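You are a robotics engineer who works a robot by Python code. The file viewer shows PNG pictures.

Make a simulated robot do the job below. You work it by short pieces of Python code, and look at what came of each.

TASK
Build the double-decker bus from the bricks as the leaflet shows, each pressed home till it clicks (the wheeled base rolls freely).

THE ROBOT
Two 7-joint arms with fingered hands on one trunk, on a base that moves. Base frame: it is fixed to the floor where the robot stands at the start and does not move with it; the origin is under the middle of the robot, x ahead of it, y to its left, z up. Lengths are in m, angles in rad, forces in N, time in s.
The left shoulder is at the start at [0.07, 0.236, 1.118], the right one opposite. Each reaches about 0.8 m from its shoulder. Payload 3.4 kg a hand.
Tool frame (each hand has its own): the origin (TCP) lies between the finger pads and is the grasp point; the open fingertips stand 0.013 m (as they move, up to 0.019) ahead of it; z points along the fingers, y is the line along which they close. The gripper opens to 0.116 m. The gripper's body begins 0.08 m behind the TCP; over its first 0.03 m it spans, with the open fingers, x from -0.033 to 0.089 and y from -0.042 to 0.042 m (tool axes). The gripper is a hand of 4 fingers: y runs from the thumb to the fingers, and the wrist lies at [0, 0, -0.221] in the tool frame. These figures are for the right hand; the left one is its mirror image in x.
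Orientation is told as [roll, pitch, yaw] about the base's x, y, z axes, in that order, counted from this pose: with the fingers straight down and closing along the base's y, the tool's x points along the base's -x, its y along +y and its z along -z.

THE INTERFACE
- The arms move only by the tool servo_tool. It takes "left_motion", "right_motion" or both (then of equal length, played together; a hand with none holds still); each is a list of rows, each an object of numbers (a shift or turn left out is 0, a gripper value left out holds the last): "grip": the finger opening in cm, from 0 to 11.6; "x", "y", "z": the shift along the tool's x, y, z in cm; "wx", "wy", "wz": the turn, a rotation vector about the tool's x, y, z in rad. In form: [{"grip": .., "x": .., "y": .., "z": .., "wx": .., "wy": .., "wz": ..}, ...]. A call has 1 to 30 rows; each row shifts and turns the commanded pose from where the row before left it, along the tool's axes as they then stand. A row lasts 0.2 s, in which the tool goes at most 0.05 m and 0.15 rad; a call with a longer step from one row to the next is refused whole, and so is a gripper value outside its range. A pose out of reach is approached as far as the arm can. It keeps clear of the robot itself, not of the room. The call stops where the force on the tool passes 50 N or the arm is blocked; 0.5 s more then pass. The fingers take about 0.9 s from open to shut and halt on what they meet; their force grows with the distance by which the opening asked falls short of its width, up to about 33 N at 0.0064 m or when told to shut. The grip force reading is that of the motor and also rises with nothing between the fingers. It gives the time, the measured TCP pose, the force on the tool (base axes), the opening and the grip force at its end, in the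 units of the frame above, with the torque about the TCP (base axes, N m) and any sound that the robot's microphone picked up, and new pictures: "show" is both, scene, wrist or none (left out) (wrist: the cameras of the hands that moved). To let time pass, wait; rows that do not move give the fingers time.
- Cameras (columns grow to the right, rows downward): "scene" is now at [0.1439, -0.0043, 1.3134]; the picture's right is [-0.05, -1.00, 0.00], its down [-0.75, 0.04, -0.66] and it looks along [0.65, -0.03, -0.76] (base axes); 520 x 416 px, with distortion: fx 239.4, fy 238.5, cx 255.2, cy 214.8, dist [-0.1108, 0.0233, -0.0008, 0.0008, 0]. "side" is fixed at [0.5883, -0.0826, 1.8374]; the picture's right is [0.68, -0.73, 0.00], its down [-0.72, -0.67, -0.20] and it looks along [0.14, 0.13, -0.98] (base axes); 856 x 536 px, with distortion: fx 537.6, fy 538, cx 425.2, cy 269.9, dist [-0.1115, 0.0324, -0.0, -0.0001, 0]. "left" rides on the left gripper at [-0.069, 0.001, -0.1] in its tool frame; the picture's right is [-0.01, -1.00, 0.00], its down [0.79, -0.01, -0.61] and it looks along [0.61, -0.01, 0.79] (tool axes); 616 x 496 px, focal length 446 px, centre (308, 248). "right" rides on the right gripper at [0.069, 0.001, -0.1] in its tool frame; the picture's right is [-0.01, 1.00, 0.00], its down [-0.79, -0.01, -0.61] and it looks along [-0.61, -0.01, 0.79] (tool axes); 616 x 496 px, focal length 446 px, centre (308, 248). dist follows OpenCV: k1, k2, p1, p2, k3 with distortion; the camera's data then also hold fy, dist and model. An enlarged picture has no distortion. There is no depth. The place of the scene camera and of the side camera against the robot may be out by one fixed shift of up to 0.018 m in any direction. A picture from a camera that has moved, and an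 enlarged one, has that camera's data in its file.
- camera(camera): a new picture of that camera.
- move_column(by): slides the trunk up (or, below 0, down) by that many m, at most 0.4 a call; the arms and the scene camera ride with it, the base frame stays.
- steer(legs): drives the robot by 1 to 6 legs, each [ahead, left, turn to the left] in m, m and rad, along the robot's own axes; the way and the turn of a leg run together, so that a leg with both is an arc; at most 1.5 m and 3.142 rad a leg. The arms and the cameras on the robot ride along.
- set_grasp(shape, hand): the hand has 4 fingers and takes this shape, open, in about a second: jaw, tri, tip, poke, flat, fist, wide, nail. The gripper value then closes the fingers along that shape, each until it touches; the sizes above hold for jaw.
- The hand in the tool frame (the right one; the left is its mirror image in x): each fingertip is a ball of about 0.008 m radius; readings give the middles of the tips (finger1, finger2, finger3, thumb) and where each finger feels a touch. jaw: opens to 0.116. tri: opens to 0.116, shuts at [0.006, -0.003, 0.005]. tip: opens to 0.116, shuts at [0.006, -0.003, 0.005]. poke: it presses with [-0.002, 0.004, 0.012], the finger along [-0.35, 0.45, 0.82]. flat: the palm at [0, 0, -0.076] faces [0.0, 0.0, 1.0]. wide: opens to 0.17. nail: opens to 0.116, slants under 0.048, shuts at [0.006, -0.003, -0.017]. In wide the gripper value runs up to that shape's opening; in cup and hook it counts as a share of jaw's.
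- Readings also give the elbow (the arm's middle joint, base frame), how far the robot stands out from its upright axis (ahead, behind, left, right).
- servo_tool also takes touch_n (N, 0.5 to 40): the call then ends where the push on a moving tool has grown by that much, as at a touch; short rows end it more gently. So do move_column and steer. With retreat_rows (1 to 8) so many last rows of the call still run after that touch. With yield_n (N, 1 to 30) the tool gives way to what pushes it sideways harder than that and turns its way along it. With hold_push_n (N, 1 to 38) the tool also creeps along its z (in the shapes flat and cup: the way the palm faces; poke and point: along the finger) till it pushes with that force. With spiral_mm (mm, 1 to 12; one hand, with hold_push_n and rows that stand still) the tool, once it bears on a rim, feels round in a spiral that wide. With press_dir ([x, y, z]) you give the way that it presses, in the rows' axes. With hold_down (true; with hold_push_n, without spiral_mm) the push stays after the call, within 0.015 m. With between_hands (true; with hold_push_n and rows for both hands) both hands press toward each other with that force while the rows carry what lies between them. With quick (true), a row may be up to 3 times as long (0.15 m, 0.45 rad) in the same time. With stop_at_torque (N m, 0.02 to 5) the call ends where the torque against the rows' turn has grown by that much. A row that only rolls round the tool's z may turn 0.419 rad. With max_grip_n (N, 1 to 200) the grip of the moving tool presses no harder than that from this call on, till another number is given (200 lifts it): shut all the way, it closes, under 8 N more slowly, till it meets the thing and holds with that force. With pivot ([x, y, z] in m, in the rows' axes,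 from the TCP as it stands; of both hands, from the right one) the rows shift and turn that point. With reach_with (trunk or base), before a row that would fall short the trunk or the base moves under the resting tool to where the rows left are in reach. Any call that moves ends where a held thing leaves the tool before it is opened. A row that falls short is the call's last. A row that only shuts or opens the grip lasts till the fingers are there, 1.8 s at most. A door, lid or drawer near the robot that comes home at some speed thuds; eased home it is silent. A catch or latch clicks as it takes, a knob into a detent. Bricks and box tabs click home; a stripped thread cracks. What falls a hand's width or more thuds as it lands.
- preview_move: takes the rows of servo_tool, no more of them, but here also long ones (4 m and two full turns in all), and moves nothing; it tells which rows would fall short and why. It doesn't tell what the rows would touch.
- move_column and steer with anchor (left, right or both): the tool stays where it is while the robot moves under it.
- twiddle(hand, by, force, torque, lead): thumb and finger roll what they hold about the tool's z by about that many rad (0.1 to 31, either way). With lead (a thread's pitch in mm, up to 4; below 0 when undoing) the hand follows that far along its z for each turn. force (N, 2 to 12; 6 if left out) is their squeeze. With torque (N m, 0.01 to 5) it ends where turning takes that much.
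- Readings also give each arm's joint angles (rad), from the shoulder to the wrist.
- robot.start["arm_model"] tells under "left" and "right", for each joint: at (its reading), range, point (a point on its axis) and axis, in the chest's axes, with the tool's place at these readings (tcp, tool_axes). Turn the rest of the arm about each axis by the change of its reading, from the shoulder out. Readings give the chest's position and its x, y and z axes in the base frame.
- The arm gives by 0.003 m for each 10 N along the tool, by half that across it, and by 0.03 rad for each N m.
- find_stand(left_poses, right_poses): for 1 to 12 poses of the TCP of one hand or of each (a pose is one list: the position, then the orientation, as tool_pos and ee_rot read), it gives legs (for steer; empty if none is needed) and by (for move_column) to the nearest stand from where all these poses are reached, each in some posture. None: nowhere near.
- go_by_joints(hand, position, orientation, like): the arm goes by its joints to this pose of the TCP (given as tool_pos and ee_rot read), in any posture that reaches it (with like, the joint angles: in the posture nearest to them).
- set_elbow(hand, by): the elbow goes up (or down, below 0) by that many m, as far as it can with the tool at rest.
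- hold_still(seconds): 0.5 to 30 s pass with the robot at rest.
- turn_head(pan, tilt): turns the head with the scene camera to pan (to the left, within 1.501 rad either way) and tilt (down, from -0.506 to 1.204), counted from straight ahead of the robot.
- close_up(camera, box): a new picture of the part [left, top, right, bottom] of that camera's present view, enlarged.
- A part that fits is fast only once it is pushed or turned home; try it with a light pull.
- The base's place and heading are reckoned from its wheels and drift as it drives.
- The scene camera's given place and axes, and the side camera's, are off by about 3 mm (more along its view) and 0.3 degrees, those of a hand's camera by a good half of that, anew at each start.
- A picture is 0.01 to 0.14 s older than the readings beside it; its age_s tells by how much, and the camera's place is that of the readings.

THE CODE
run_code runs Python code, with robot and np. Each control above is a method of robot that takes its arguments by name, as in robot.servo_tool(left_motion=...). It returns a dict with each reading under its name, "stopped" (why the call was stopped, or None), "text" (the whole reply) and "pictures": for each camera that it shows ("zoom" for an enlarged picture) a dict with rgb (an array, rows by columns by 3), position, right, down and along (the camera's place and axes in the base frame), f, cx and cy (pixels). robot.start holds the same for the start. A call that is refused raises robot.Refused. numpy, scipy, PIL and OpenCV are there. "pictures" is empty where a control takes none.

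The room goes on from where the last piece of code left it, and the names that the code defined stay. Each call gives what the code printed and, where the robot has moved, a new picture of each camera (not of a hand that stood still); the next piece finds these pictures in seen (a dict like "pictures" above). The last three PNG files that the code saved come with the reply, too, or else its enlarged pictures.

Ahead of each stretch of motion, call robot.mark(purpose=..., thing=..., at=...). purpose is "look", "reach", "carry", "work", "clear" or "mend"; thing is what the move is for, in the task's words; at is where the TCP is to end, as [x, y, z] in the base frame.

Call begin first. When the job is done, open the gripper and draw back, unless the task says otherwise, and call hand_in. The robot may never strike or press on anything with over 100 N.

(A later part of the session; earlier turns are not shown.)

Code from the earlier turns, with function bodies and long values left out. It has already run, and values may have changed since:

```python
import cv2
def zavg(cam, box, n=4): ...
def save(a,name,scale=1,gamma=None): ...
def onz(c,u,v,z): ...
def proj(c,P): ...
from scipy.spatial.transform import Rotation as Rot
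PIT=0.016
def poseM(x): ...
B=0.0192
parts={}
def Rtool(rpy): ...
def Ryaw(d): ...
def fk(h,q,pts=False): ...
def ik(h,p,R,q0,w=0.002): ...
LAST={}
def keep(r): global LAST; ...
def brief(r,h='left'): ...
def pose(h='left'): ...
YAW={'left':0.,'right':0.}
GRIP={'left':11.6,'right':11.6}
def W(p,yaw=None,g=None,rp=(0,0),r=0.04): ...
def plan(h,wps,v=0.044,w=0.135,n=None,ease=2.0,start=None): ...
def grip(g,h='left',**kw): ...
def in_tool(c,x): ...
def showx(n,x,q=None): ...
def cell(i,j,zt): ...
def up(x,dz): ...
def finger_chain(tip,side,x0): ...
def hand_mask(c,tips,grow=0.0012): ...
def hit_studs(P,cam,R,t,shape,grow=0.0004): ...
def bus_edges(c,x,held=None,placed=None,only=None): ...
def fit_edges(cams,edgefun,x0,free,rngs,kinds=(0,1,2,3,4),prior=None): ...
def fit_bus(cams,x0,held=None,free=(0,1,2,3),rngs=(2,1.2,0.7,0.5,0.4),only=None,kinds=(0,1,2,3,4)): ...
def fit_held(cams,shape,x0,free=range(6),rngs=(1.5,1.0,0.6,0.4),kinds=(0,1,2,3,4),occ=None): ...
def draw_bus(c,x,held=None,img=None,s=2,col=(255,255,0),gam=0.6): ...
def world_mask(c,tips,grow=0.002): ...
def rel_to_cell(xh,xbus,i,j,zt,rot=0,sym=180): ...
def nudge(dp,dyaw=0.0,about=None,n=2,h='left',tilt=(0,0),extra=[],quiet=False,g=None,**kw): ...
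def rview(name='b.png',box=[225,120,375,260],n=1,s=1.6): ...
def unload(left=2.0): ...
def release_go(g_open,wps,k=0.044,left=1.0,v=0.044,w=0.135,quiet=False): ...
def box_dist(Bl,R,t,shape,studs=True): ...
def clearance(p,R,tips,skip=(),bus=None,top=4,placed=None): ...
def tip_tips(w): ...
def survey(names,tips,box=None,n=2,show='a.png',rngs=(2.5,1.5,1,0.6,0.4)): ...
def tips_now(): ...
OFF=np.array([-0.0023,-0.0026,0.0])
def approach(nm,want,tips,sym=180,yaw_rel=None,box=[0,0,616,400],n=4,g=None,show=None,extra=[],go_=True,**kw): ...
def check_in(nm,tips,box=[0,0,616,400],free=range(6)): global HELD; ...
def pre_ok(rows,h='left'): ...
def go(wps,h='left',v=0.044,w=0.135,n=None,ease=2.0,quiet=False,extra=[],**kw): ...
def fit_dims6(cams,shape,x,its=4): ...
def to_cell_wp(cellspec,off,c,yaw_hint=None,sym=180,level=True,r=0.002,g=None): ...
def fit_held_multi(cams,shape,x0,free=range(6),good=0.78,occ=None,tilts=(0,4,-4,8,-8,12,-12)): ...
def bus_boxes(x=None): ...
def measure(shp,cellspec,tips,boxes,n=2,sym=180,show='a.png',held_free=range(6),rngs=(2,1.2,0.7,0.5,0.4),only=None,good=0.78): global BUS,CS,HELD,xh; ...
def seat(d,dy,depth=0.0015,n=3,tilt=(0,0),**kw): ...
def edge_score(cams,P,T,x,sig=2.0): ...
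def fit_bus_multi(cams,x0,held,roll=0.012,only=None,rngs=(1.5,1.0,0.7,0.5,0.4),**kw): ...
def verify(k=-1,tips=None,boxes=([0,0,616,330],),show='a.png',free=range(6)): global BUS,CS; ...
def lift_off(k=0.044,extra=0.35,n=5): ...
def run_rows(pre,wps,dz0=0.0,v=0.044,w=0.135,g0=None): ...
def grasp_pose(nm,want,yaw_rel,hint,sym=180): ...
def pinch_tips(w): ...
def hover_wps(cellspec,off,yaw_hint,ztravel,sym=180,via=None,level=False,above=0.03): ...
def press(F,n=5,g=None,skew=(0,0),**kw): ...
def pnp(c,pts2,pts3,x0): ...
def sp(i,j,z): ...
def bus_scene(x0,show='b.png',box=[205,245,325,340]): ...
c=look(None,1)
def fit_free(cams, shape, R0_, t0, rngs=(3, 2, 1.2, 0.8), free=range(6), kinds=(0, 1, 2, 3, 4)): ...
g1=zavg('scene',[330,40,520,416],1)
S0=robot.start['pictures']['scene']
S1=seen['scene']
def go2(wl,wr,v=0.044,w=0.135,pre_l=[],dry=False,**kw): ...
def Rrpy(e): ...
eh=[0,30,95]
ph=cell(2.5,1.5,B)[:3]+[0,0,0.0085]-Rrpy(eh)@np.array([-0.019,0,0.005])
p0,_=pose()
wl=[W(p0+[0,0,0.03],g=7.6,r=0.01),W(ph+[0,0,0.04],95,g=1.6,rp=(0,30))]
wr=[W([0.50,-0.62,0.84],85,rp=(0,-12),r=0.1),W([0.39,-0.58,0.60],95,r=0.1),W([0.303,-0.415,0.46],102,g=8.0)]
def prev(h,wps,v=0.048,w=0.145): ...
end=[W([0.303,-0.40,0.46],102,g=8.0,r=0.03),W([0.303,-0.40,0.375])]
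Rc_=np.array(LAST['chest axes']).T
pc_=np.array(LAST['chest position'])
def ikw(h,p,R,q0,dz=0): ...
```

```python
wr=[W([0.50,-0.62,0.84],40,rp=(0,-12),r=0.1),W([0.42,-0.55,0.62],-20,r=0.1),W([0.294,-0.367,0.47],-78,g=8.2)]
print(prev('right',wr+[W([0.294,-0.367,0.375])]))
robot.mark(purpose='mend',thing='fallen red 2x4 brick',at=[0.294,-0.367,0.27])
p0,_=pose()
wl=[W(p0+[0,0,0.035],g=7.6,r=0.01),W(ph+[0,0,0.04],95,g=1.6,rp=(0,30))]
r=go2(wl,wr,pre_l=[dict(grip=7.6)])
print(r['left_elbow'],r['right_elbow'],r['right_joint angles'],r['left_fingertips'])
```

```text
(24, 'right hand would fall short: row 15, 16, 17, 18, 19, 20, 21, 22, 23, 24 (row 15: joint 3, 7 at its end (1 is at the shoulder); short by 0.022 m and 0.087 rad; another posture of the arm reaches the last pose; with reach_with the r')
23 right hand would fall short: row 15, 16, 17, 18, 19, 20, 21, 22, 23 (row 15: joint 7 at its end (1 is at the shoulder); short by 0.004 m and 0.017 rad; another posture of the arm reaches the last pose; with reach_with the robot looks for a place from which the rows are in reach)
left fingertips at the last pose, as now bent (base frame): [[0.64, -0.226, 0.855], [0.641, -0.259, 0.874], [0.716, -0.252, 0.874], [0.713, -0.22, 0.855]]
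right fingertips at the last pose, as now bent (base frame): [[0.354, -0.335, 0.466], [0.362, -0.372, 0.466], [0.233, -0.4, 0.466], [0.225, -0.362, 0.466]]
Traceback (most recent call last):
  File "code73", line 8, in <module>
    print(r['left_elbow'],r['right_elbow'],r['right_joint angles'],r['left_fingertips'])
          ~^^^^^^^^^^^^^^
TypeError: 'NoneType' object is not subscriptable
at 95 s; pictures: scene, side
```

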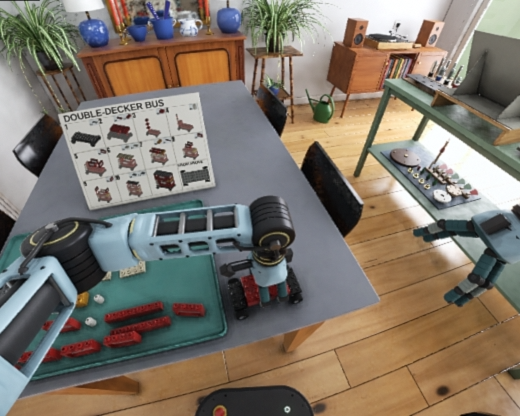

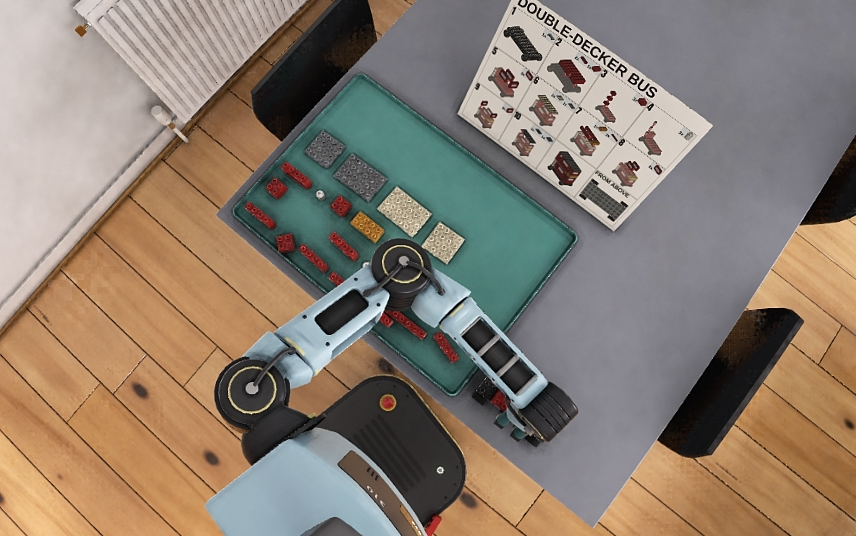

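```python
def ok(h,wps):
    rows,X=plan(h,wps,0.15,0.4,ease=0.01); t=robot.preview_move(**{h+'_motion':rows[:30]})['text'].split('\n')[0]; return t.startswith('every'),t[:110]
import itertools
for via,p1,y1 in itertools.product([(0.40,-0.58,0.58),(0.32,-0.60,0.55),(0.46,-0.50,0.58)],[-35,-20,0],[70,110]):
    wps=[W([0.50,-0.62,0.84],85,rp=(0,-20),r=0.1),W(via,y1,rp=(0,p1),r=0.1),W([0.302,-0.405,0.47],102,r=0.02),W([0.302,-0.405,0.375])]
    n,t=prev('right',wps); print(via,p1,y1,n,t[:120])
```

```text
(0.4, -0.58, 0.58) -35 70 18 every row is in reach
(0.4, -0.58, 0.58) -35 110 18 right hand would fall short: row 15, 16 (row 15: joint 5 at its end (1 is at the shoulder); short by 0.031 m and 0.087 r
(0.4, -0.58, 0.58) -20 70 18 right hand would fall short: row 15, 16 (row 15: joint 5 at its end (1 is at the shoulder); short by 0.043 m and 0.122 r
(0.4, -0.58, 0.58) -20 110 18 right hand would fall short: row 15, 16 (row 15: joint 5 at its end (1 is at the shoulder); short by 0.045 m and 0.07 ra
(0.4, -0.58, 0.58) 0 70 18 every row is in reach
(0.4, -0.58, 0.58) 0 110 18 right hand would fall short: row 13, 14, 15, 16 (row 13: joint 5 at its end (1 is at the shoulder); short by 0.007 m and
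(0.32, -0.6, 0.55) -35 70 19 every row is in reach
(0.32, -0.6, 0.55) -35 110 19 every row is in reach
(0.32, -0.6, 0.55) -20 70 19 every row is in reach
(0.32, -0.6, 0.55) -20 110 19 right hand would fall short: row 16 (row 16: joint 5 at its end (1 is at the shoulder); short by 0.041 m and 0.07 rad; a
(0.32, -0.6, 0.55) 0 70 19 every row is in reach
(0.32, -0.6, 0.55) 0 110 19 every row is in reach
(0.46, -0.5, 0.58) -35 70 18 every row is in reach
(0.46, -0.5, 0.58) -35 110 18 right hand would fall short: row 15 (row 15: joint 5 at its end (1 is at the shoulder); short by 0.039 m and 0.105 rad; 
(0.46, -0.5, 0.58) -20 70 18 right hand would fall short: row 14, 15, 16 (row 14: joint 5 at its end (1 is at the shoulder); short by 0.01 m and 0.03
(0.46, -0.5, 0.58) -20 110 18 right hand would fall short: row 14, 15, 16 (row 14: joint 5 at its end (1 is at the shoulder); short by 0.01 m and 0.01
(0.46, -0.5, 0.58) 0 70 18 right hand would fall short: row 13, 14, 15, 16 (row 13: joint 5 at its end (1 is at the shoulder); short by 0.035 m and
(0.46, -0.5, 0.58) 0 110 18 right hand would fall short: row 13, 14, 15, 16 (row 13: joint 5 at its end (1 is at the shoulder); short by 0.035 m and
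at 95 s; pictures: scene, side
```

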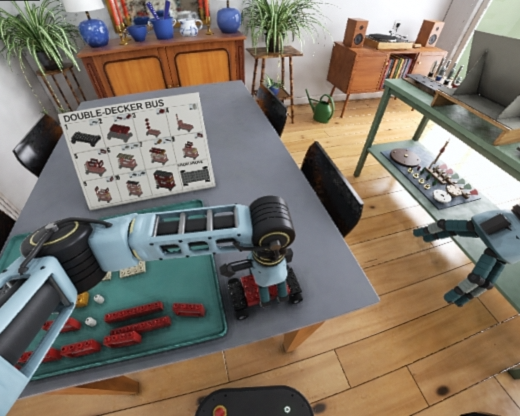

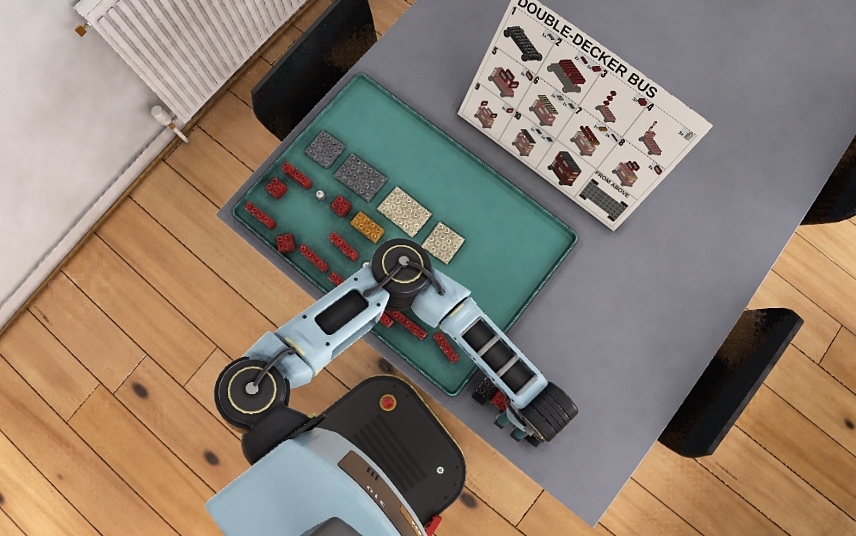

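```python
wr=[W([0.50,-0.62,0.84],80,rp=(0,-20),r=0.1),W([0.32,-0.60,0.55],78,r=0.1),W([0.302,-0.405,0.46],102,g=8.2)]
print(prev('right',wr+[W([0.302,-0.405,0.375])],0.044,0.135))
r=go2(wl,wr,pre_l=[dict(grip=7.6)])
print(r['left_elbow'],r['right_elbow'],r['right_joint angles'],r['left_fingertips'])
```

```text
(20, 'right hand would fall short: row 13, 14, 15 (row 13: joint 3, 5 at its end (1 is at the shoulder); short by 0.044 m and 0.052 rad; another posture of the arm reaches the last pose; with reach_with the robot looks for a place from ')
18 right hand would fall short: row 12, 13, 14, 15 (row 12: joint 3, 5 at its end (1 is at the shoulder); short by 0.007 m and 0.0 rad; another posture of the arm reaches the last pose; with reach_with the robot looks for a place from which the rows are in reach)
left fingertips at the last pose, as now bent (base frame): [[0.639, -0.226, 0.855], [0.641, -0.259, 0.874], [0.716, -0.252, 0.874], [0.713, -0.22, 0.855]]
right fingertips at the last pose, as now bent (base frame): [[0.241, -0.438, 0.456], [0.233, -0.4, 0.456], [0.362, -0.373, 0.456], [0.37, -0.41, 0.456]]
Traceback (most recent call last):
  File "code75", line 5, in <module>
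    print(r['left_elbow'],r['right_elbow'],r['right_joint angles'],r['left_fingertips'])
          ~^^^^^^^^^^^^^^
TypeError: 'NoneType' object is not subscriptable
at 95 s; pictures: scene, side
```

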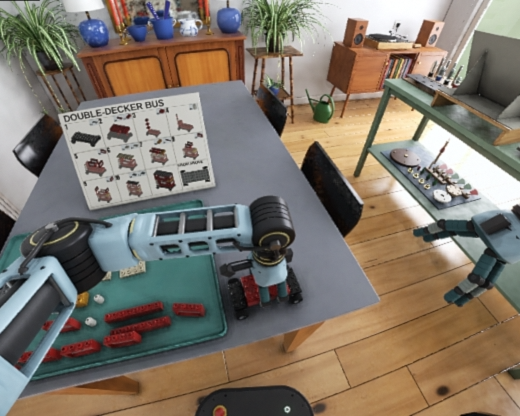

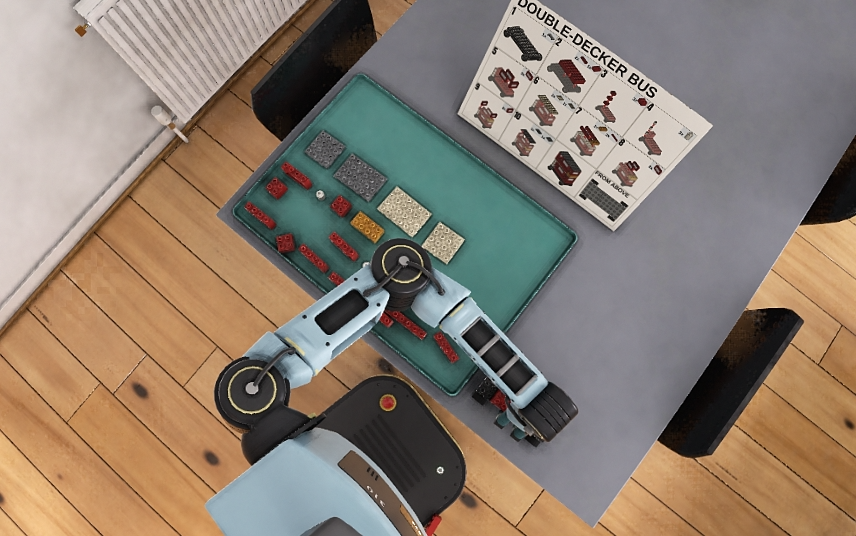

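```python
qa=np.array(LAST['right_joint angles']); qb,e=ikw('right',[0.302,-0.405,0.42],Ryaw(102),[-0.04,0.6,-1.63,1.13,-0.14,-0.53,-1.76]); print(qb.round(2),e)
for t in np.linspace(0,1,11):
    p_,R_,o_=fk('right',qa+(qb-qa)*t,True); print(round(t,1),'tcp',(Rc_@p_+pc_).round(2),'wrist',(Rc_@o_[5]+pc_).round(2),'elbow',(Rc_@o_[3]+pc_).round(2))
```

```text
[-0.03  0.77 -1.64  1.43 -0.13 -0.66 -1.78] 1.1444726796634438e-05
0.0 tcp [ 0.58 -0.55  0.95] wrist [ 0.55 -0.66  1.14] elbow [ 0.25 -0.66  1.12]
0.1 tcp [ 0.62 -0.52  0.92] wrist [ 0.58 -0.66  1.09] elbow [ 0.28 -0.67  1.12]
0.2 tcp [ 0.65 -0.5   0.88] wrist [ 0.6  -0.65  1.03] elbow [ 0.31 -0.68  1.11]
0.3 tcp [ 0.67 -0.48  0.83] wrist [ 0.61 -0.64  0.97] elbow [ 0.33 -0.68  1.1 ]
0.4 tcp [ 0.68 -0.46  0.77] wrist [ 0.6  -0.62  0.91] elbow [ 0.35 -0.67  1.07]
0.5 tcp [ 0.68 -0.45  0.7 ] wrist [ 0.58 -0.59  0.84] elbow [ 0.37 -0.67  1.04]
0.6 tcp [ 0.65 -0.44  0.63] wrist [ 0.55 -0.56  0.78] elbow [ 0.37 -0.66  1.01]
0.7 tcp [ 0.6  -0.43  0.55] wrist [ 0.5  -0.53  0.73] elbow [ 0.37 -0.64  0.98]
0.8 tcp [ 0.52 -0.43  0.49] wrist [ 0.44 -0.49  0.68] elbow [ 0.35 -0.62  0.95]
0.9 tcp [ 0.42 -0.42  0.44] wrist [ 0.37 -0.45  0.66] elbow [ 0.33 -0.6   0.92]
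1.0 tcp [ 0.3  -0.4   0.42] wrist [ 0.3  -0.4   0.64] elbow [ 0.31 -0.57  0.9 ]
at 95 s; pictures: none, as the robot has not moved
```

```python
wr=[W([0.50,-0.63,0.84],80,rp=(0,-25),r=0.1),W([0.38,-0.60,0.62],85,rp=(0,-25),g=8.2)]
r=go2(wl,wr,pre_l=[dict(grip=7.6)],v=0.04)
print(r['left_elbow'],r['right_elbow'],r['right_joint angles'],r['left_fingertips'])
qa=np.array(LAST['right_joint angles']); Rc_=np.array(LAST['chest axes']).T; pc_=np.array(LAST['chest position'])
qb,e=ikw('right',[0.302,-0.405,0.45],Ryaw(102),qb); print(qb.round(2),e)
for t in np.linspace(0,1,6):
    p_,R_,o_=fk('right',qa+(qb-qa)*t,True); print(round(t,1),'tcp',(Rc_@p_+pc_).round(2),'wrist',(Rc_@o_[5]+pc_).round(2),'elbow',(Rc_@o_[3]+pc_).round(2))
```

```text
t 98.0 p [ 0.6762 -0.2373  0.8689] rpy [ 0.23 29.56 95.  ] F [-0.1, -0.6, 0.2] M [-0.01, -0.01, 0.0] w 0.0172 g 0.2 | None ["left joints allow a turn about the tool's z of: [4.712, -1.92]", "right joints allow a turn about the tool's z of: [3.84, -2.269]"]
   err mm [ 0.81 -0.9  -0.55]
t 98.0 p [ 0.3779 -0.5992  0.6219] rpy [ -0.34 -25.04  84.97] F [0.0, -0.1, 0.7] M [0.01, 0.01, 0.0] w 0.0822 g 0.0 | None ["left joints allow a turn about the tool's z of: [4.712, -1.92]", "right joints allow a turn about the tool's z of: [3.84, -2.269]"]
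   err mm [-2.1  0.8  1.9]
[0.648, 0.1755, 1.0152] [0.2615, -0.6642, 1.1047] [1.222, 1.775, -2.417, 1.761, -0.927, 0.555, -0.763] [[-0.0196, 0.0146, 0.0039], [0.0192, 0.014, 0.0042], [0.0194, -0.014, 0.0035], [-0.0191, -0.0152, 0.0042]]
[-0.03  0.87 -1.64  1.6  -0.13 -0.73 -1.79] 5.664208905407201e-06
0.0 tcp [ 0.38 -0.6   0.62] wrist [ 0.37 -0.69  0.82] elbow [ 0.26 -0.66  1.11]
0.2 tcp [ 0.41 -0.6   0.59] wrist [ 0.39 -0.67  0.8 ] elbow [ 0.3  -0.67  1.09]
0.4 tcp [ 0.43 -0.57  0.55] wrist [ 0.39 -0.63  0.76] elbow [ 0.33 -0.67  1.05]
0.6 tcp [ 0.42 -0.52  0.5 ] wrist [ 0.38 -0.56  0.72] elbow [ 0.35 -0.65  1.01]
0.8 tcp [ 0.38 -0.47  0.47] wrist [ 0.35 -0.49  0.68] elbow [ 0.34 -0.63  0.96]
1.0 tcp [ 0.3  -0.41  0.45] wrist [ 0.3  -0.41  0.67] elbow [ 0.3  -0.59  0.92]
at 98 s; pictures: scene, right, left, side
```

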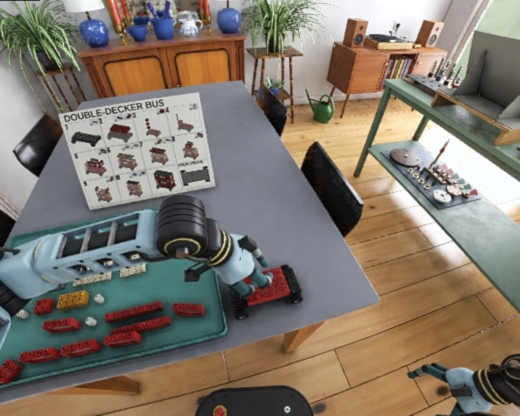

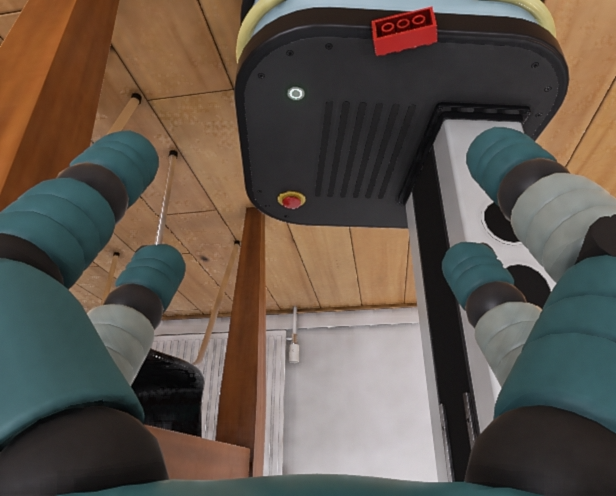

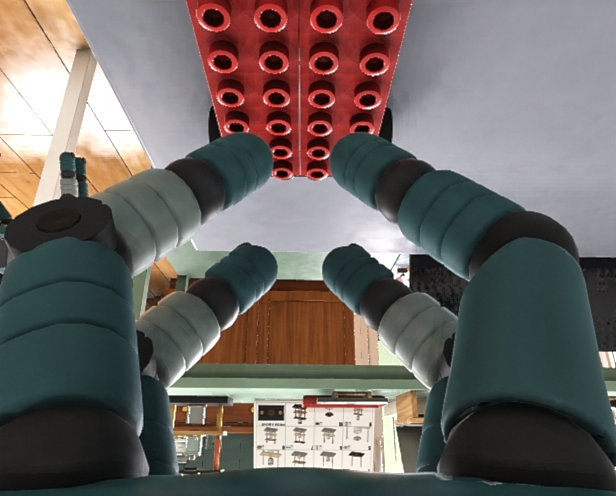

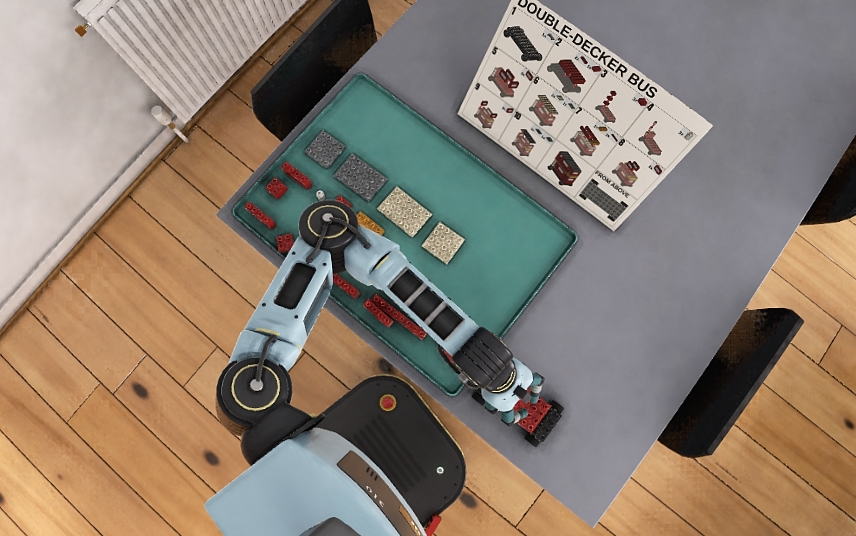

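```python
cH=zavg('right',[350,0,460,80],2)
r=keep(robot.go_by_joints(hand='right',position=[0.302,-0.405,0.45],orientation=[0,0,float(np.radians(102))],like=[float(v) for v in qb])); YAW['right']=102; brief(r,'right'); print(r['right_joint angles'])
r=keep(robot.move_column(by=-0.115,anchor='left')); brief(r,'right'); brief(r,'left'); print(r['left_elbow'],r['chest position'],r['right_joint angles'])
```

```text
t 100.8 p [ 0.3015 -0.4035  0.4507] rpy [ -0.34   0.   102.04] F [0.2, -0.1, 0.2] M [-0.01, 0.01, 0.04] w 0.0822 g 0.0 | None []
[-0.033, 0.871, -1.649, 1.599, -0.148, -0.735, -1.772]
t 103.1 p [ 0.3014 -0.4047  0.3345] rpy [ -0.34  -0.11 102.04] F [0.3, 0.0, -1.2] M [0.0, -0.01, 0.03] w 0.0822 g 0.0 | None []
t 103.1 p [ 0.6758 -0.2363  0.8703] rpy [ 0.29 29.56 95.  ] F [-0.2, -0.1, 0.0] M [0.02, 0.01, -0.01] w 0.0164 g 0.1 | None []
[0.671, 0.1584, 0.9534] [0.3087, -0.1565, 1.0015] [-0.037, 0.866, -1.641, 1.587, -0.147, -0.728, -1.778]
at 103 s; pictures: scene, right, side, 373_zoom.png, 374_zoom.png
```

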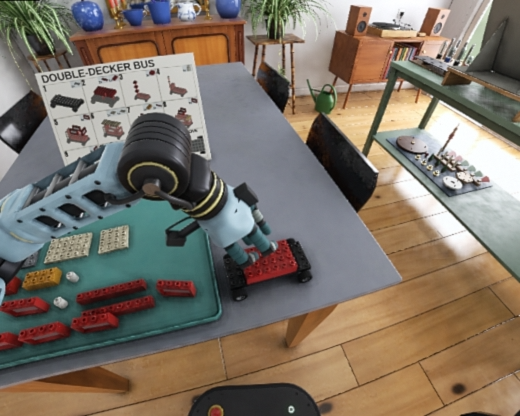

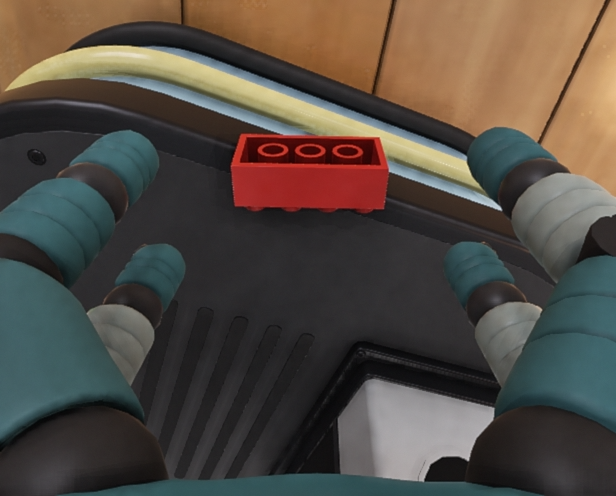

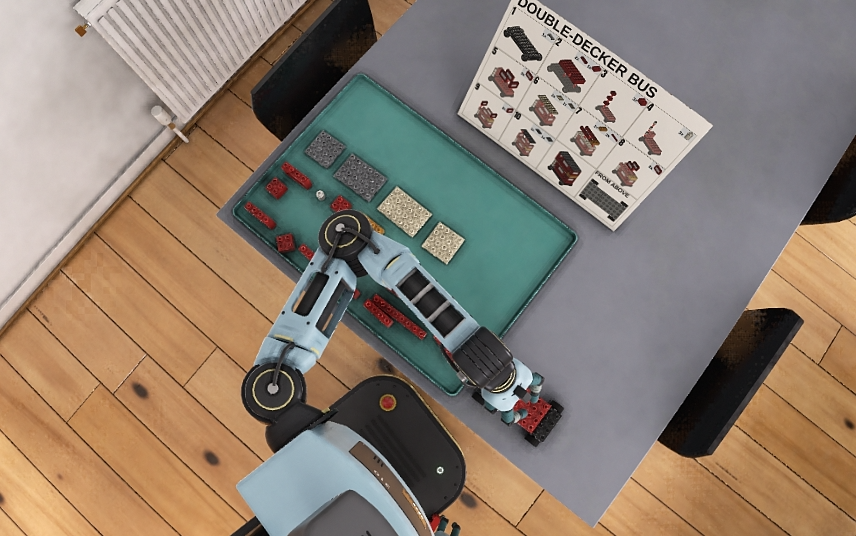

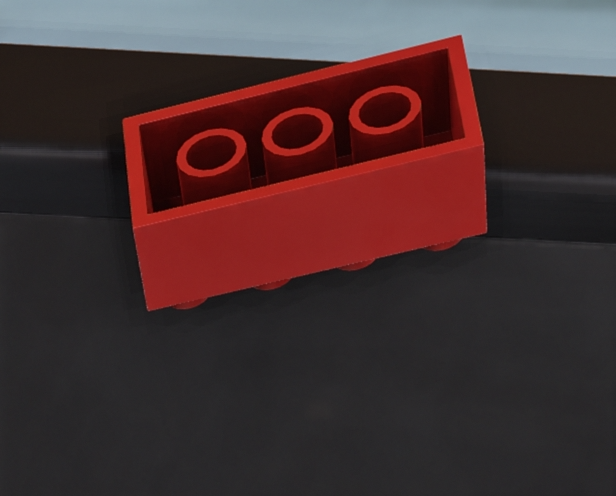

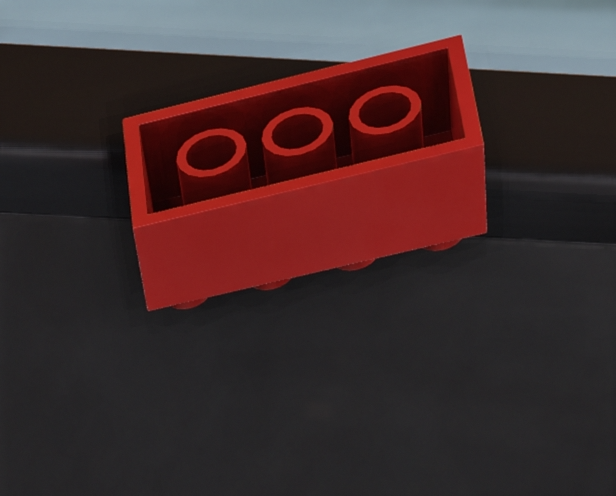

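```python
CAM={'left':dict(p=np.array([-0.069,0.001,-0.1]),a=np.array([0.6075,-0.006,0.7943]),r=np.array([-0.0093,-1,0.]),off=OFF),
     'right':dict(p=np.array([0.069,0.001,-0.1]),a=np.array([-0.6075,-0.006,0.7943]),r=np.array([-0.0093,1,0.]),off=np.array([0.0015,-0.0019,0]))}
for v in CAM.values():
    v['a']/=np.linalg.norm(v['a']); v['r']=v['r']-v['a']*(v['a']@v['r']); v['r']/=np.linalg.norm(v['r']); v['C']=np.stack([v['r'],np.cross(v['a'],v['r']),v['a']],1)
def cam_tool_pose(c):
    v=CAM[c.get('hand','left')]; Rc=np.stack([c['right'],c['down'],c['along']],1); U,_,Vt=np.linalg.svd(Rc@v['C'].T); R=U@Vt
    return np.array(c.get('pos0',c['position']))-R@v['p'],R
def toolcam(c,off=None):
    v=CAM[c.get('hand','left')]; d=dict(c); d['position']=v['p']+v['off']; d['right'],d['down'],d['along']=v['C'].T; return d
H='left'
def look(box=None,n=1,h=None):
    h=h or H
    if box is None:
        cs=[robot.camera(camera=h)['pictures'][h] for _ in range(n)]; c=dict(cs[0]); c['rgb']=np.mean([q['rgb'].astype(float) for q in cs],0).round().astype(np.uint8)
    else: c=zavg(h,box,n)
    c['hand']=h; c['pos0']=np.array(c['position']); c['position']=c['pos0']+cam_tool_pose(c)[1]@CAM[h]['off']; return c
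def tips_now(h=None): return [list(t) for t in LAST[(h or H)+'_fingertips']]
def hand_balls(tips,n=6):
    out=[]
    for tip,side in zip(tips,(1,1,-1,-1)):
        ch=finger_chain(tip,side,0.019*np.sign(tip[0]))
        for (a,ra),(b,rb) in zip(ch[:-1],ch[1:]):
            for t in np.linspace(0,1,n): out.append((*(a+(b-a)*t),ra+(rb-ra)*t))
    return np.array(out)
c=look([190,90,430,260],2,'right')
Rside=Rot.from_euler('x',-90,degrees=True).as_matrix()   # studs toward local +y
def box_edges(c,x,Rp,shape):
    R,t=poseM(x); camL=(R@Rp).T@(c['position']-t); X,Y,Z=shape[0]*PIT/2-0.0002,shape[1]*PIT/2-0.0002,shape[2]
    lo=np.array([-X,-Y,-Z]);hi=np.array([X,Y,0]); P=[];T=[]
    for a in range(3):
        b,d=(a+1)%3,(a+2)%3
        for sb in (0,1):
            for sd in (0,1):
                vis=lambda k,s:(camL[k]>hi[k]) if s else (camL[k]<lo[k])
                if vis(b,sb) or vis(d,sd):
                    for u in np.linspace(lo[a]+.001,hi[a]-.001,25):
                        p=np.zeros(3);p[a]=u;p[b]=(lo,hi)[sb][b];p[d]=(lo,hi)[sd][d];P.append(p);T.append(np.eye(3)[a])
    return np.array(P)@Rp.T,np.array(T)@Rp.T,np.full(len(P),2)
full=look(None,1,'right'); shp=parts['r24']['shape']
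X_,Y_=0.0318,0.0158
loc=[Rside@np.array(v) for v in [(X_,Y_,-B),(-X_,Y_,-B),(X_,-Y_,-B),(-X_,-Y_,-B),(X_,-Y_,0),(-X_,-Y_,0)]]
xf,e=pnp(full,[(241,134),(381,138),(231,164),(389,168),(234,205),(385,209)],loc,[0.298,-0.378,0.26,np.radians(12),0,0]);showx('pnp',xf,e)
xf,q=fit_edges([c],lambda c,x:box_edges(c,x,Rside,shp),xf,range(6),(1.5,1,0.6,0.4));showx('fit',xf,q)
R,t=poseM(xf); pin=t+R@Rside@np.array([0,-0.002,-0.007]); pc,Rc=cam_tool_pose(c); print(pin,Rc.T@(pin-pc),pc)
im=cv2.resize(c['rgb'],None,fx=1.6,fy=1.6)
for u,v in proj(c,box_edges(c,xf,Rside,shp)[0]@R.T+t)*1.6: cv2.circle(im,(int(u),int(v)),1,(0,255,0),-1)
save(im,'a.png')
p0,_=pose('right'); dv=pin-Ryaw(np.degrees(xf[3])+90)@np.array([-0.019,0,0.005])-pc
wr=[W(p0+[dv[0],dv[1],dv[2]*0.4],np.degrees(xf[3])+90,g=7.6,r=0.01),W(p0+dv)]; print(dv,prev('right',wr,0.02))
```

```text
pnp [ 297.08 -373.21  258.96] yaw 10.43 tilt 1.68 1.02 0.9107947917836441
fit [ 297.23 -372.65  257.82] yaw 10.43 tilt -0.03 0.00 {'n': 175, 'inl': 0.9, 'med': 0.062, 'sd': [0.07, 0.13, 0.3, 0.22, 0.22, 0.3]}
[ 0.2984952  -0.3795344   0.25982024] [-0.02473884 -0.00121065  0.07563271] [ 0.30215657 -0.40408409  0.33543565]
[-0.00022276  0.00586344 -0.07061541] (6, 'every row is in reach')
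at 103 s; pictures: scene, side, a.png
```

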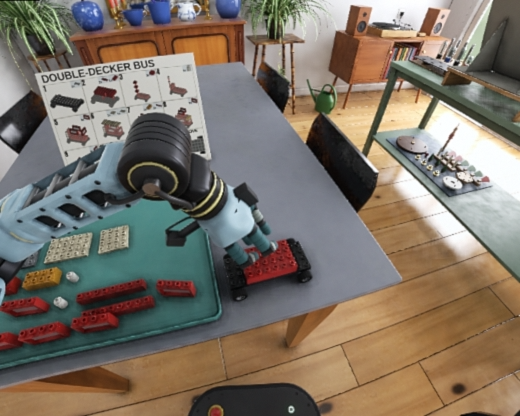

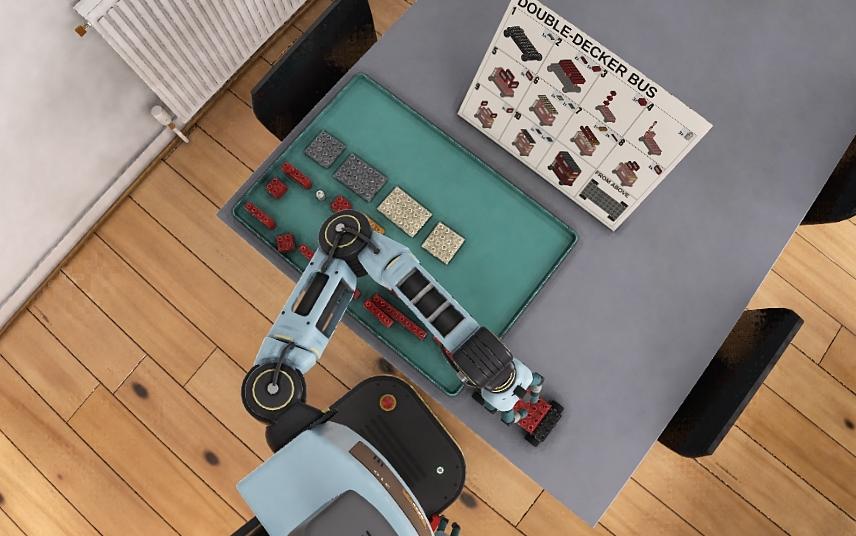

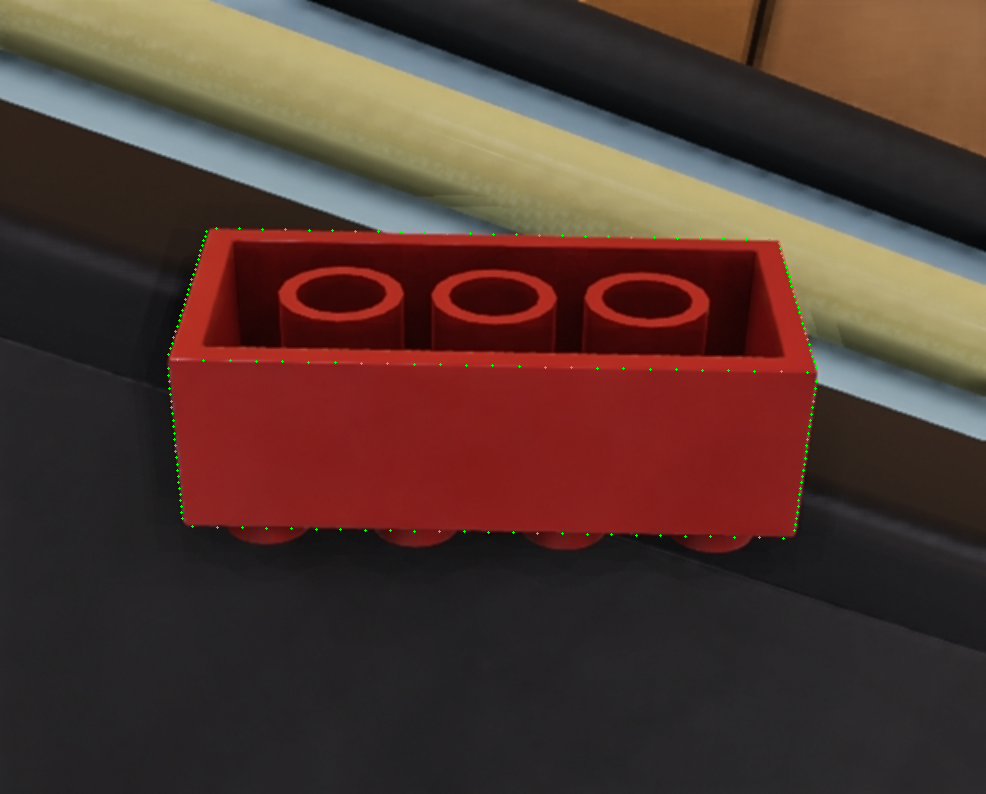

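```python
H='right'
dv[2]-=0.002
wr=[W(p0+[dv[0],dv[1],dv[2]*0.4],np.degrees(xf[3])+90,g=7.6,r=0.01),W(p0+dv)]
r=go(wr,'right',v=0.012,touch_n=6)
c=look([120,60,500,300],2)
xf,q=fit_edges([c],lambda c,x:box_edges(c,x,Rside,shp),xf,range(6),(3,2,1.5,1,0.6,0.4));showx('fit',xf,q)
R,t=poseM(xf); pin=t+R@Rside@np.array([0,0,-0.007]); pc,Rc=cam_tool_pose(c); print(Rc.T@(pin-pc))
```

```text
t 106.8 p [ 0.3025 -0.3987  0.262 ] rpy [ 3.4000e-01 -6.0000e-02  1.0027e+02] F [-0.6, -0.7, -0.1] M [0.0, -0.03, -0.01] w 0.0766 g 0.1 | None ["right joints allow a turn about the tool's z of: [4.538, -1.92]"]
   err mm [1.32 0.14 0.12] rows 9
fit [ 298.64 -374.16  259.17] yaw 10.26 tilt -0.05 -0.24 {'n': 175, 'inl': 0.98, 'med': 0.04, 'sd': [0.07, 0.1, 0.13, 0.28, 0.25, 0.3]}
[-0.0192019  -0.00037983  0.00410961]
at 107 s; pictures: scene, right, side, 385_zoom.png, 386_zoom.png
```

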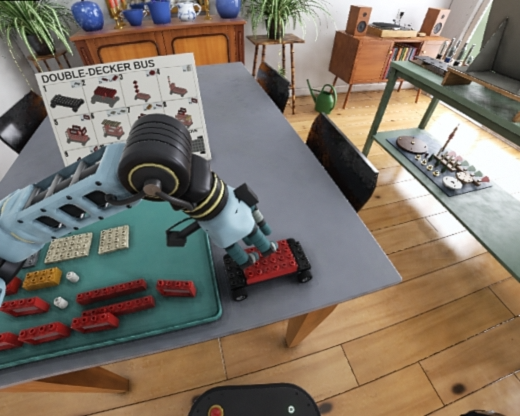

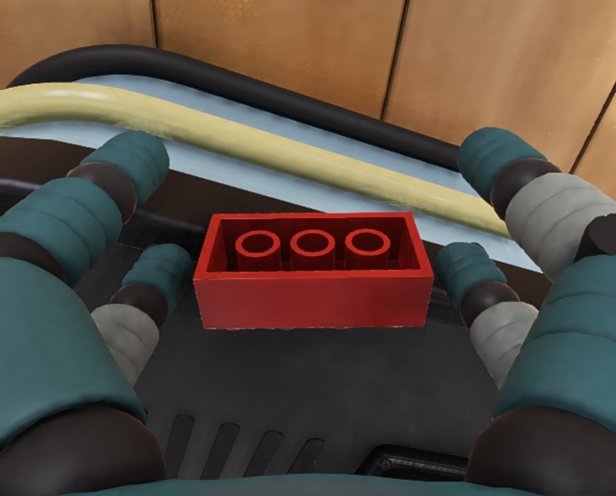

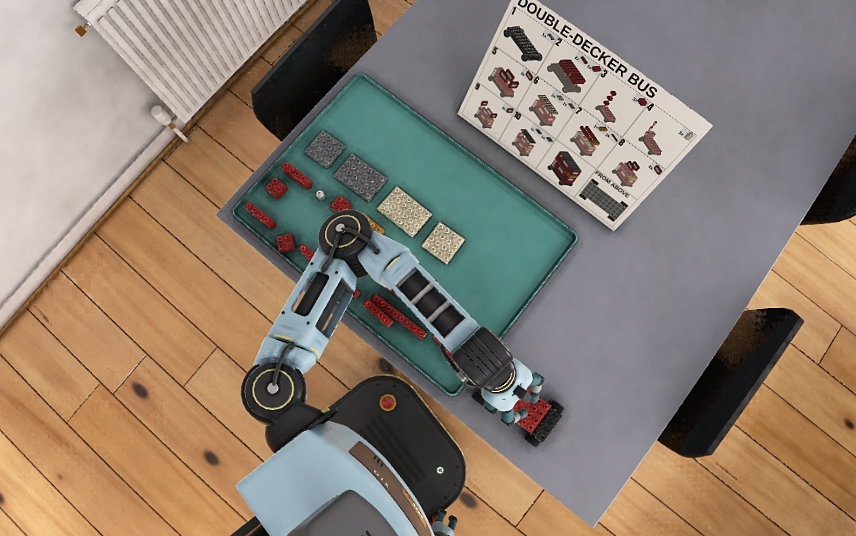

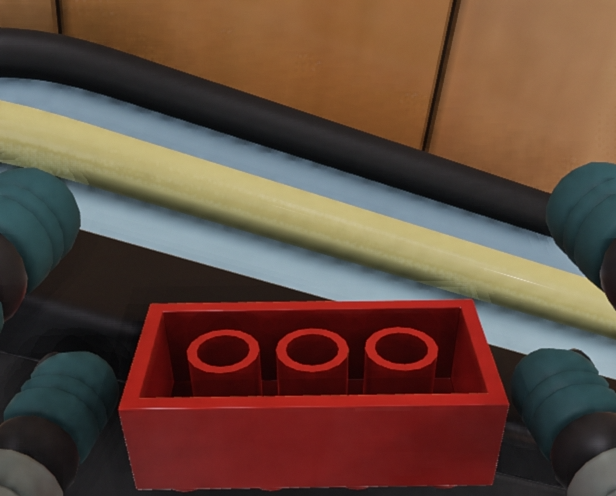

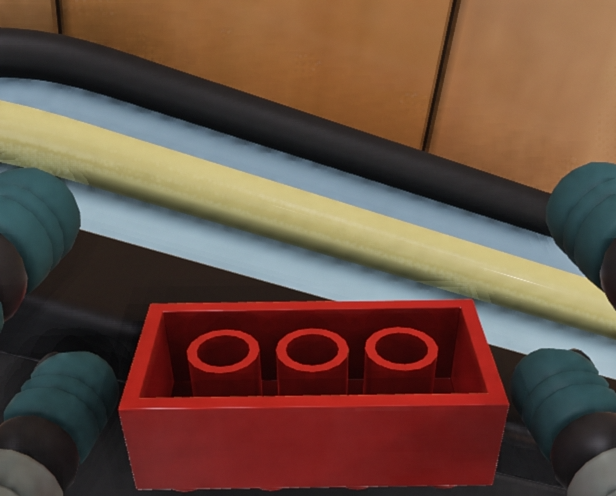

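```python
r=grip(5.2,'right',max_grip_n=8)
p0,_=pose('right')
r=go([W(p0+[0,0,0.015])],'right',v=0.012); print(r['right_fingertips'])
c=look([120,60,500,340],2); c['mask']=hand_mask(c,tips_now())
xf2,q=fit_edges([c],lambda c,x:box_edges(c,x,Rside,shp),up(xf,0.014),range(6),(3,2,1.5,1,0.6,0.4));showx('fit',xf2,q)
R,t=poseM(xf2); pc,Rc=cam_tool_pose(c); print('pinch point in brick',(R@Rside).T@(pc+Rc@[-0.019,0,0.005]-t))
save(c,'a.png',1.5)
```

```text
t 108.2 p [ 0.3026 -0.3987  0.2619] rpy [ 3.4000e-01 -6.0000e-02  1.0027e+02] F [-0.8, -1.2, -0.3] M [0.0, 0.01, -0.01] w 0.0544 g 0.1 | None ['left_mean force: [-0.09, -0.1, 0.08]', "right joints allow a turn about the tool's z of: [4.538, -2.094]"]
   tips [[0.0179, 0.0337, 0.0042], [-0.0192, 0.0376, 0.0054], [-0.0194, -0.0378, 0.0051], [0.0194, -0.0339, 0.0044]]
t 109.5 p [ 0.301  -0.3996  0.278 ] rpy [-6.0000e-02  1.7000e-01  1.0021e+02] F [0.2, 1.0, 0.3] M [0.02, -0.02, 0.05] w 0.054 g 0.1 | None ["right joints allow a turn about the tool's z of: [4.538, -1.92]"]
   err mm [-1.6 -0.9  1.1] rows 4
[[0.019, 0.0337, 0.0054], [-0.019, 0.0365, 0.0051], [-0.0191, -0.0368, 0.0043], [0.0194, -0.0339, 0.0044]]
fit [ 298.11 -373.    274.86] yaw 10.38 tilt 3.90 0.25 {'n': 89, 'inl': 0.8, 'med': 0.031, 'sd': [0.08, 0.16, 0.24, 0.51, 0.25, 0.65]}
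pinch point in brick [-0.00031138  0.00067021 -0.0069728 ]
at 110 s; pictures: scene, right, side, a.png
```

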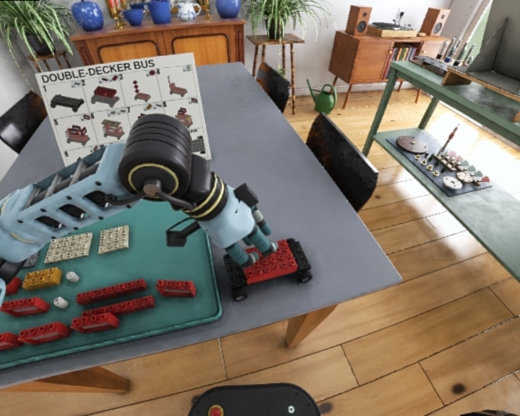

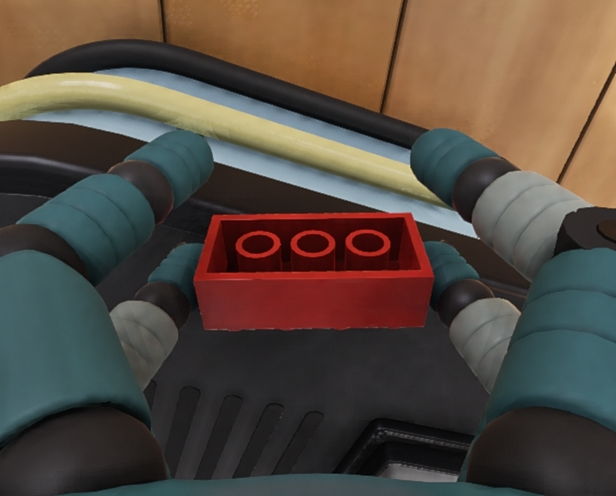

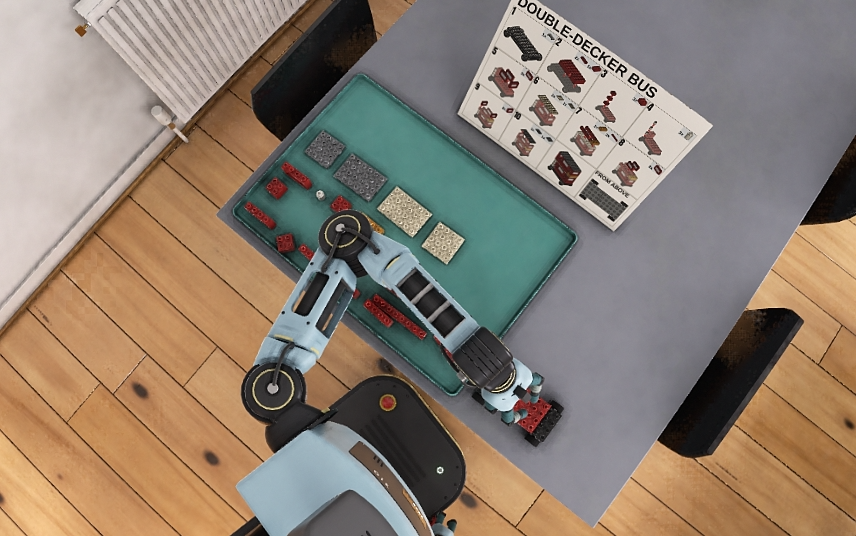

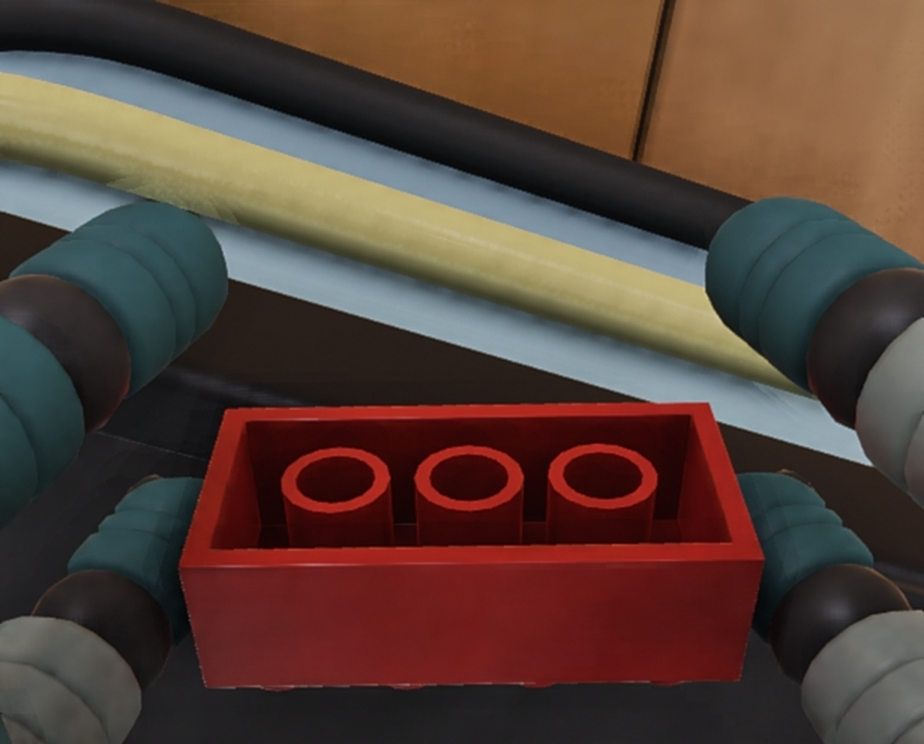

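```python
HELD=in_tool(c,xf2)
robot.mark(purpose='mend',thing='fallen red 2x4 brick',at=[0.68,-0.42,0.785])
r=keep(robot.move_column(by=0.22,anchor='left')); brief(r,'right'); brief(r,'left'); print(r['left_elbow'],r['chest position'])
qa=np.array(LAST['right_joint angles']); Rc_=np.array(LAST['chest axes']).T; pc_=np.array(LAST['chest position'])
qb,e=ikw('right',[0.43,-0.60,0.84],Ryaw(95),[1.222,1.775,-2.0,1.9,-1.2,0.8,-0.3]); print(qb.round(2),e)
for t in np.linspace(0,1,9):
    p_,R_,o_=fk('right',qa+(qb-qa)*t,True); print(round(t,2),'tcp',(Rc_@p_+pc_).round(2),'wrist',(Rc_@o_[5]+pc_).round(2),'elbow',(Rc_@o_[3]+pc_).round(2))
```

```text
t 113.6 p [ 0.3025 -0.4     0.4973] rpy [-6.0000e-02  1.7000e-01  1.0021e+02] F [0.4, 0.0, -0.1] M [0.0, -0.03, -0.04] w 0.0537 g 0.1 | None []
t 113.6 p [ 0.6767 -0.2372  0.8682] rpy [ 0.29 29.62 95.11] F [0.6, -0.2, 0.4] M [0.0, 0.02, 0.03] w 0.0164 g 0.1 | None []
[0.6254, 0.1744, 1.0817] [0.3098, -0.1568, 1.217]
[ 1.17  2.1  -1.95  2.38 -2.01  0.93  0.15] 5.9442697206491045e-05
0.0 tcp [ 0.3 -0.4  0.5] wrist [ 0.3  -0.4   0.72] elbow [ 0.31 -0.54  0.99]
0.12 tcp [ 0.39 -0.42  0.53] wrist [ 0.35 -0.46  0.74] elbow [ 0.33 -0.59  1.02]
0.25 tcp [ 0.46 -0.44  0.58] wrist [ 0.39 -0.51  0.78] elbow [ 0.34 -0.62  1.06]
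0.38 tcp [ 0.48 -0.46  0.63] wrist [ 0.42 -0.55  0.82] elbow [ 0.35 -0.65  1.1 ]
0.5 tcp [ 0.49 -0.48  0.68] wrist [ 0.44 -0.58  0.88] elbow [ 0.34 -0.67  1.15]
0.62 tcp [ 0.48 -0.51  0.73] wrist [ 0.45 -0.6   0.93] elbow [ 0.31 -0.67  1.19]
0.75 tcp [ 0.46 -0.54  0.77] wrist [ 0.45 -0.61  0.98] elbow [ 0.28 -0.67  1.22]
0.88 tcp [ 0.44 -0.57  0.81] wrist [ 0.44 -0.61  1.02] elbow [ 0.24 -0.65  1.24]
1.0 tcp [ 0.43 -0.6   0.84] wrist [ 0.43 -0.6   1.06] elbow [ 0.19 -0.63  1.25]
at 114 s; pictures: scene, right, side
```

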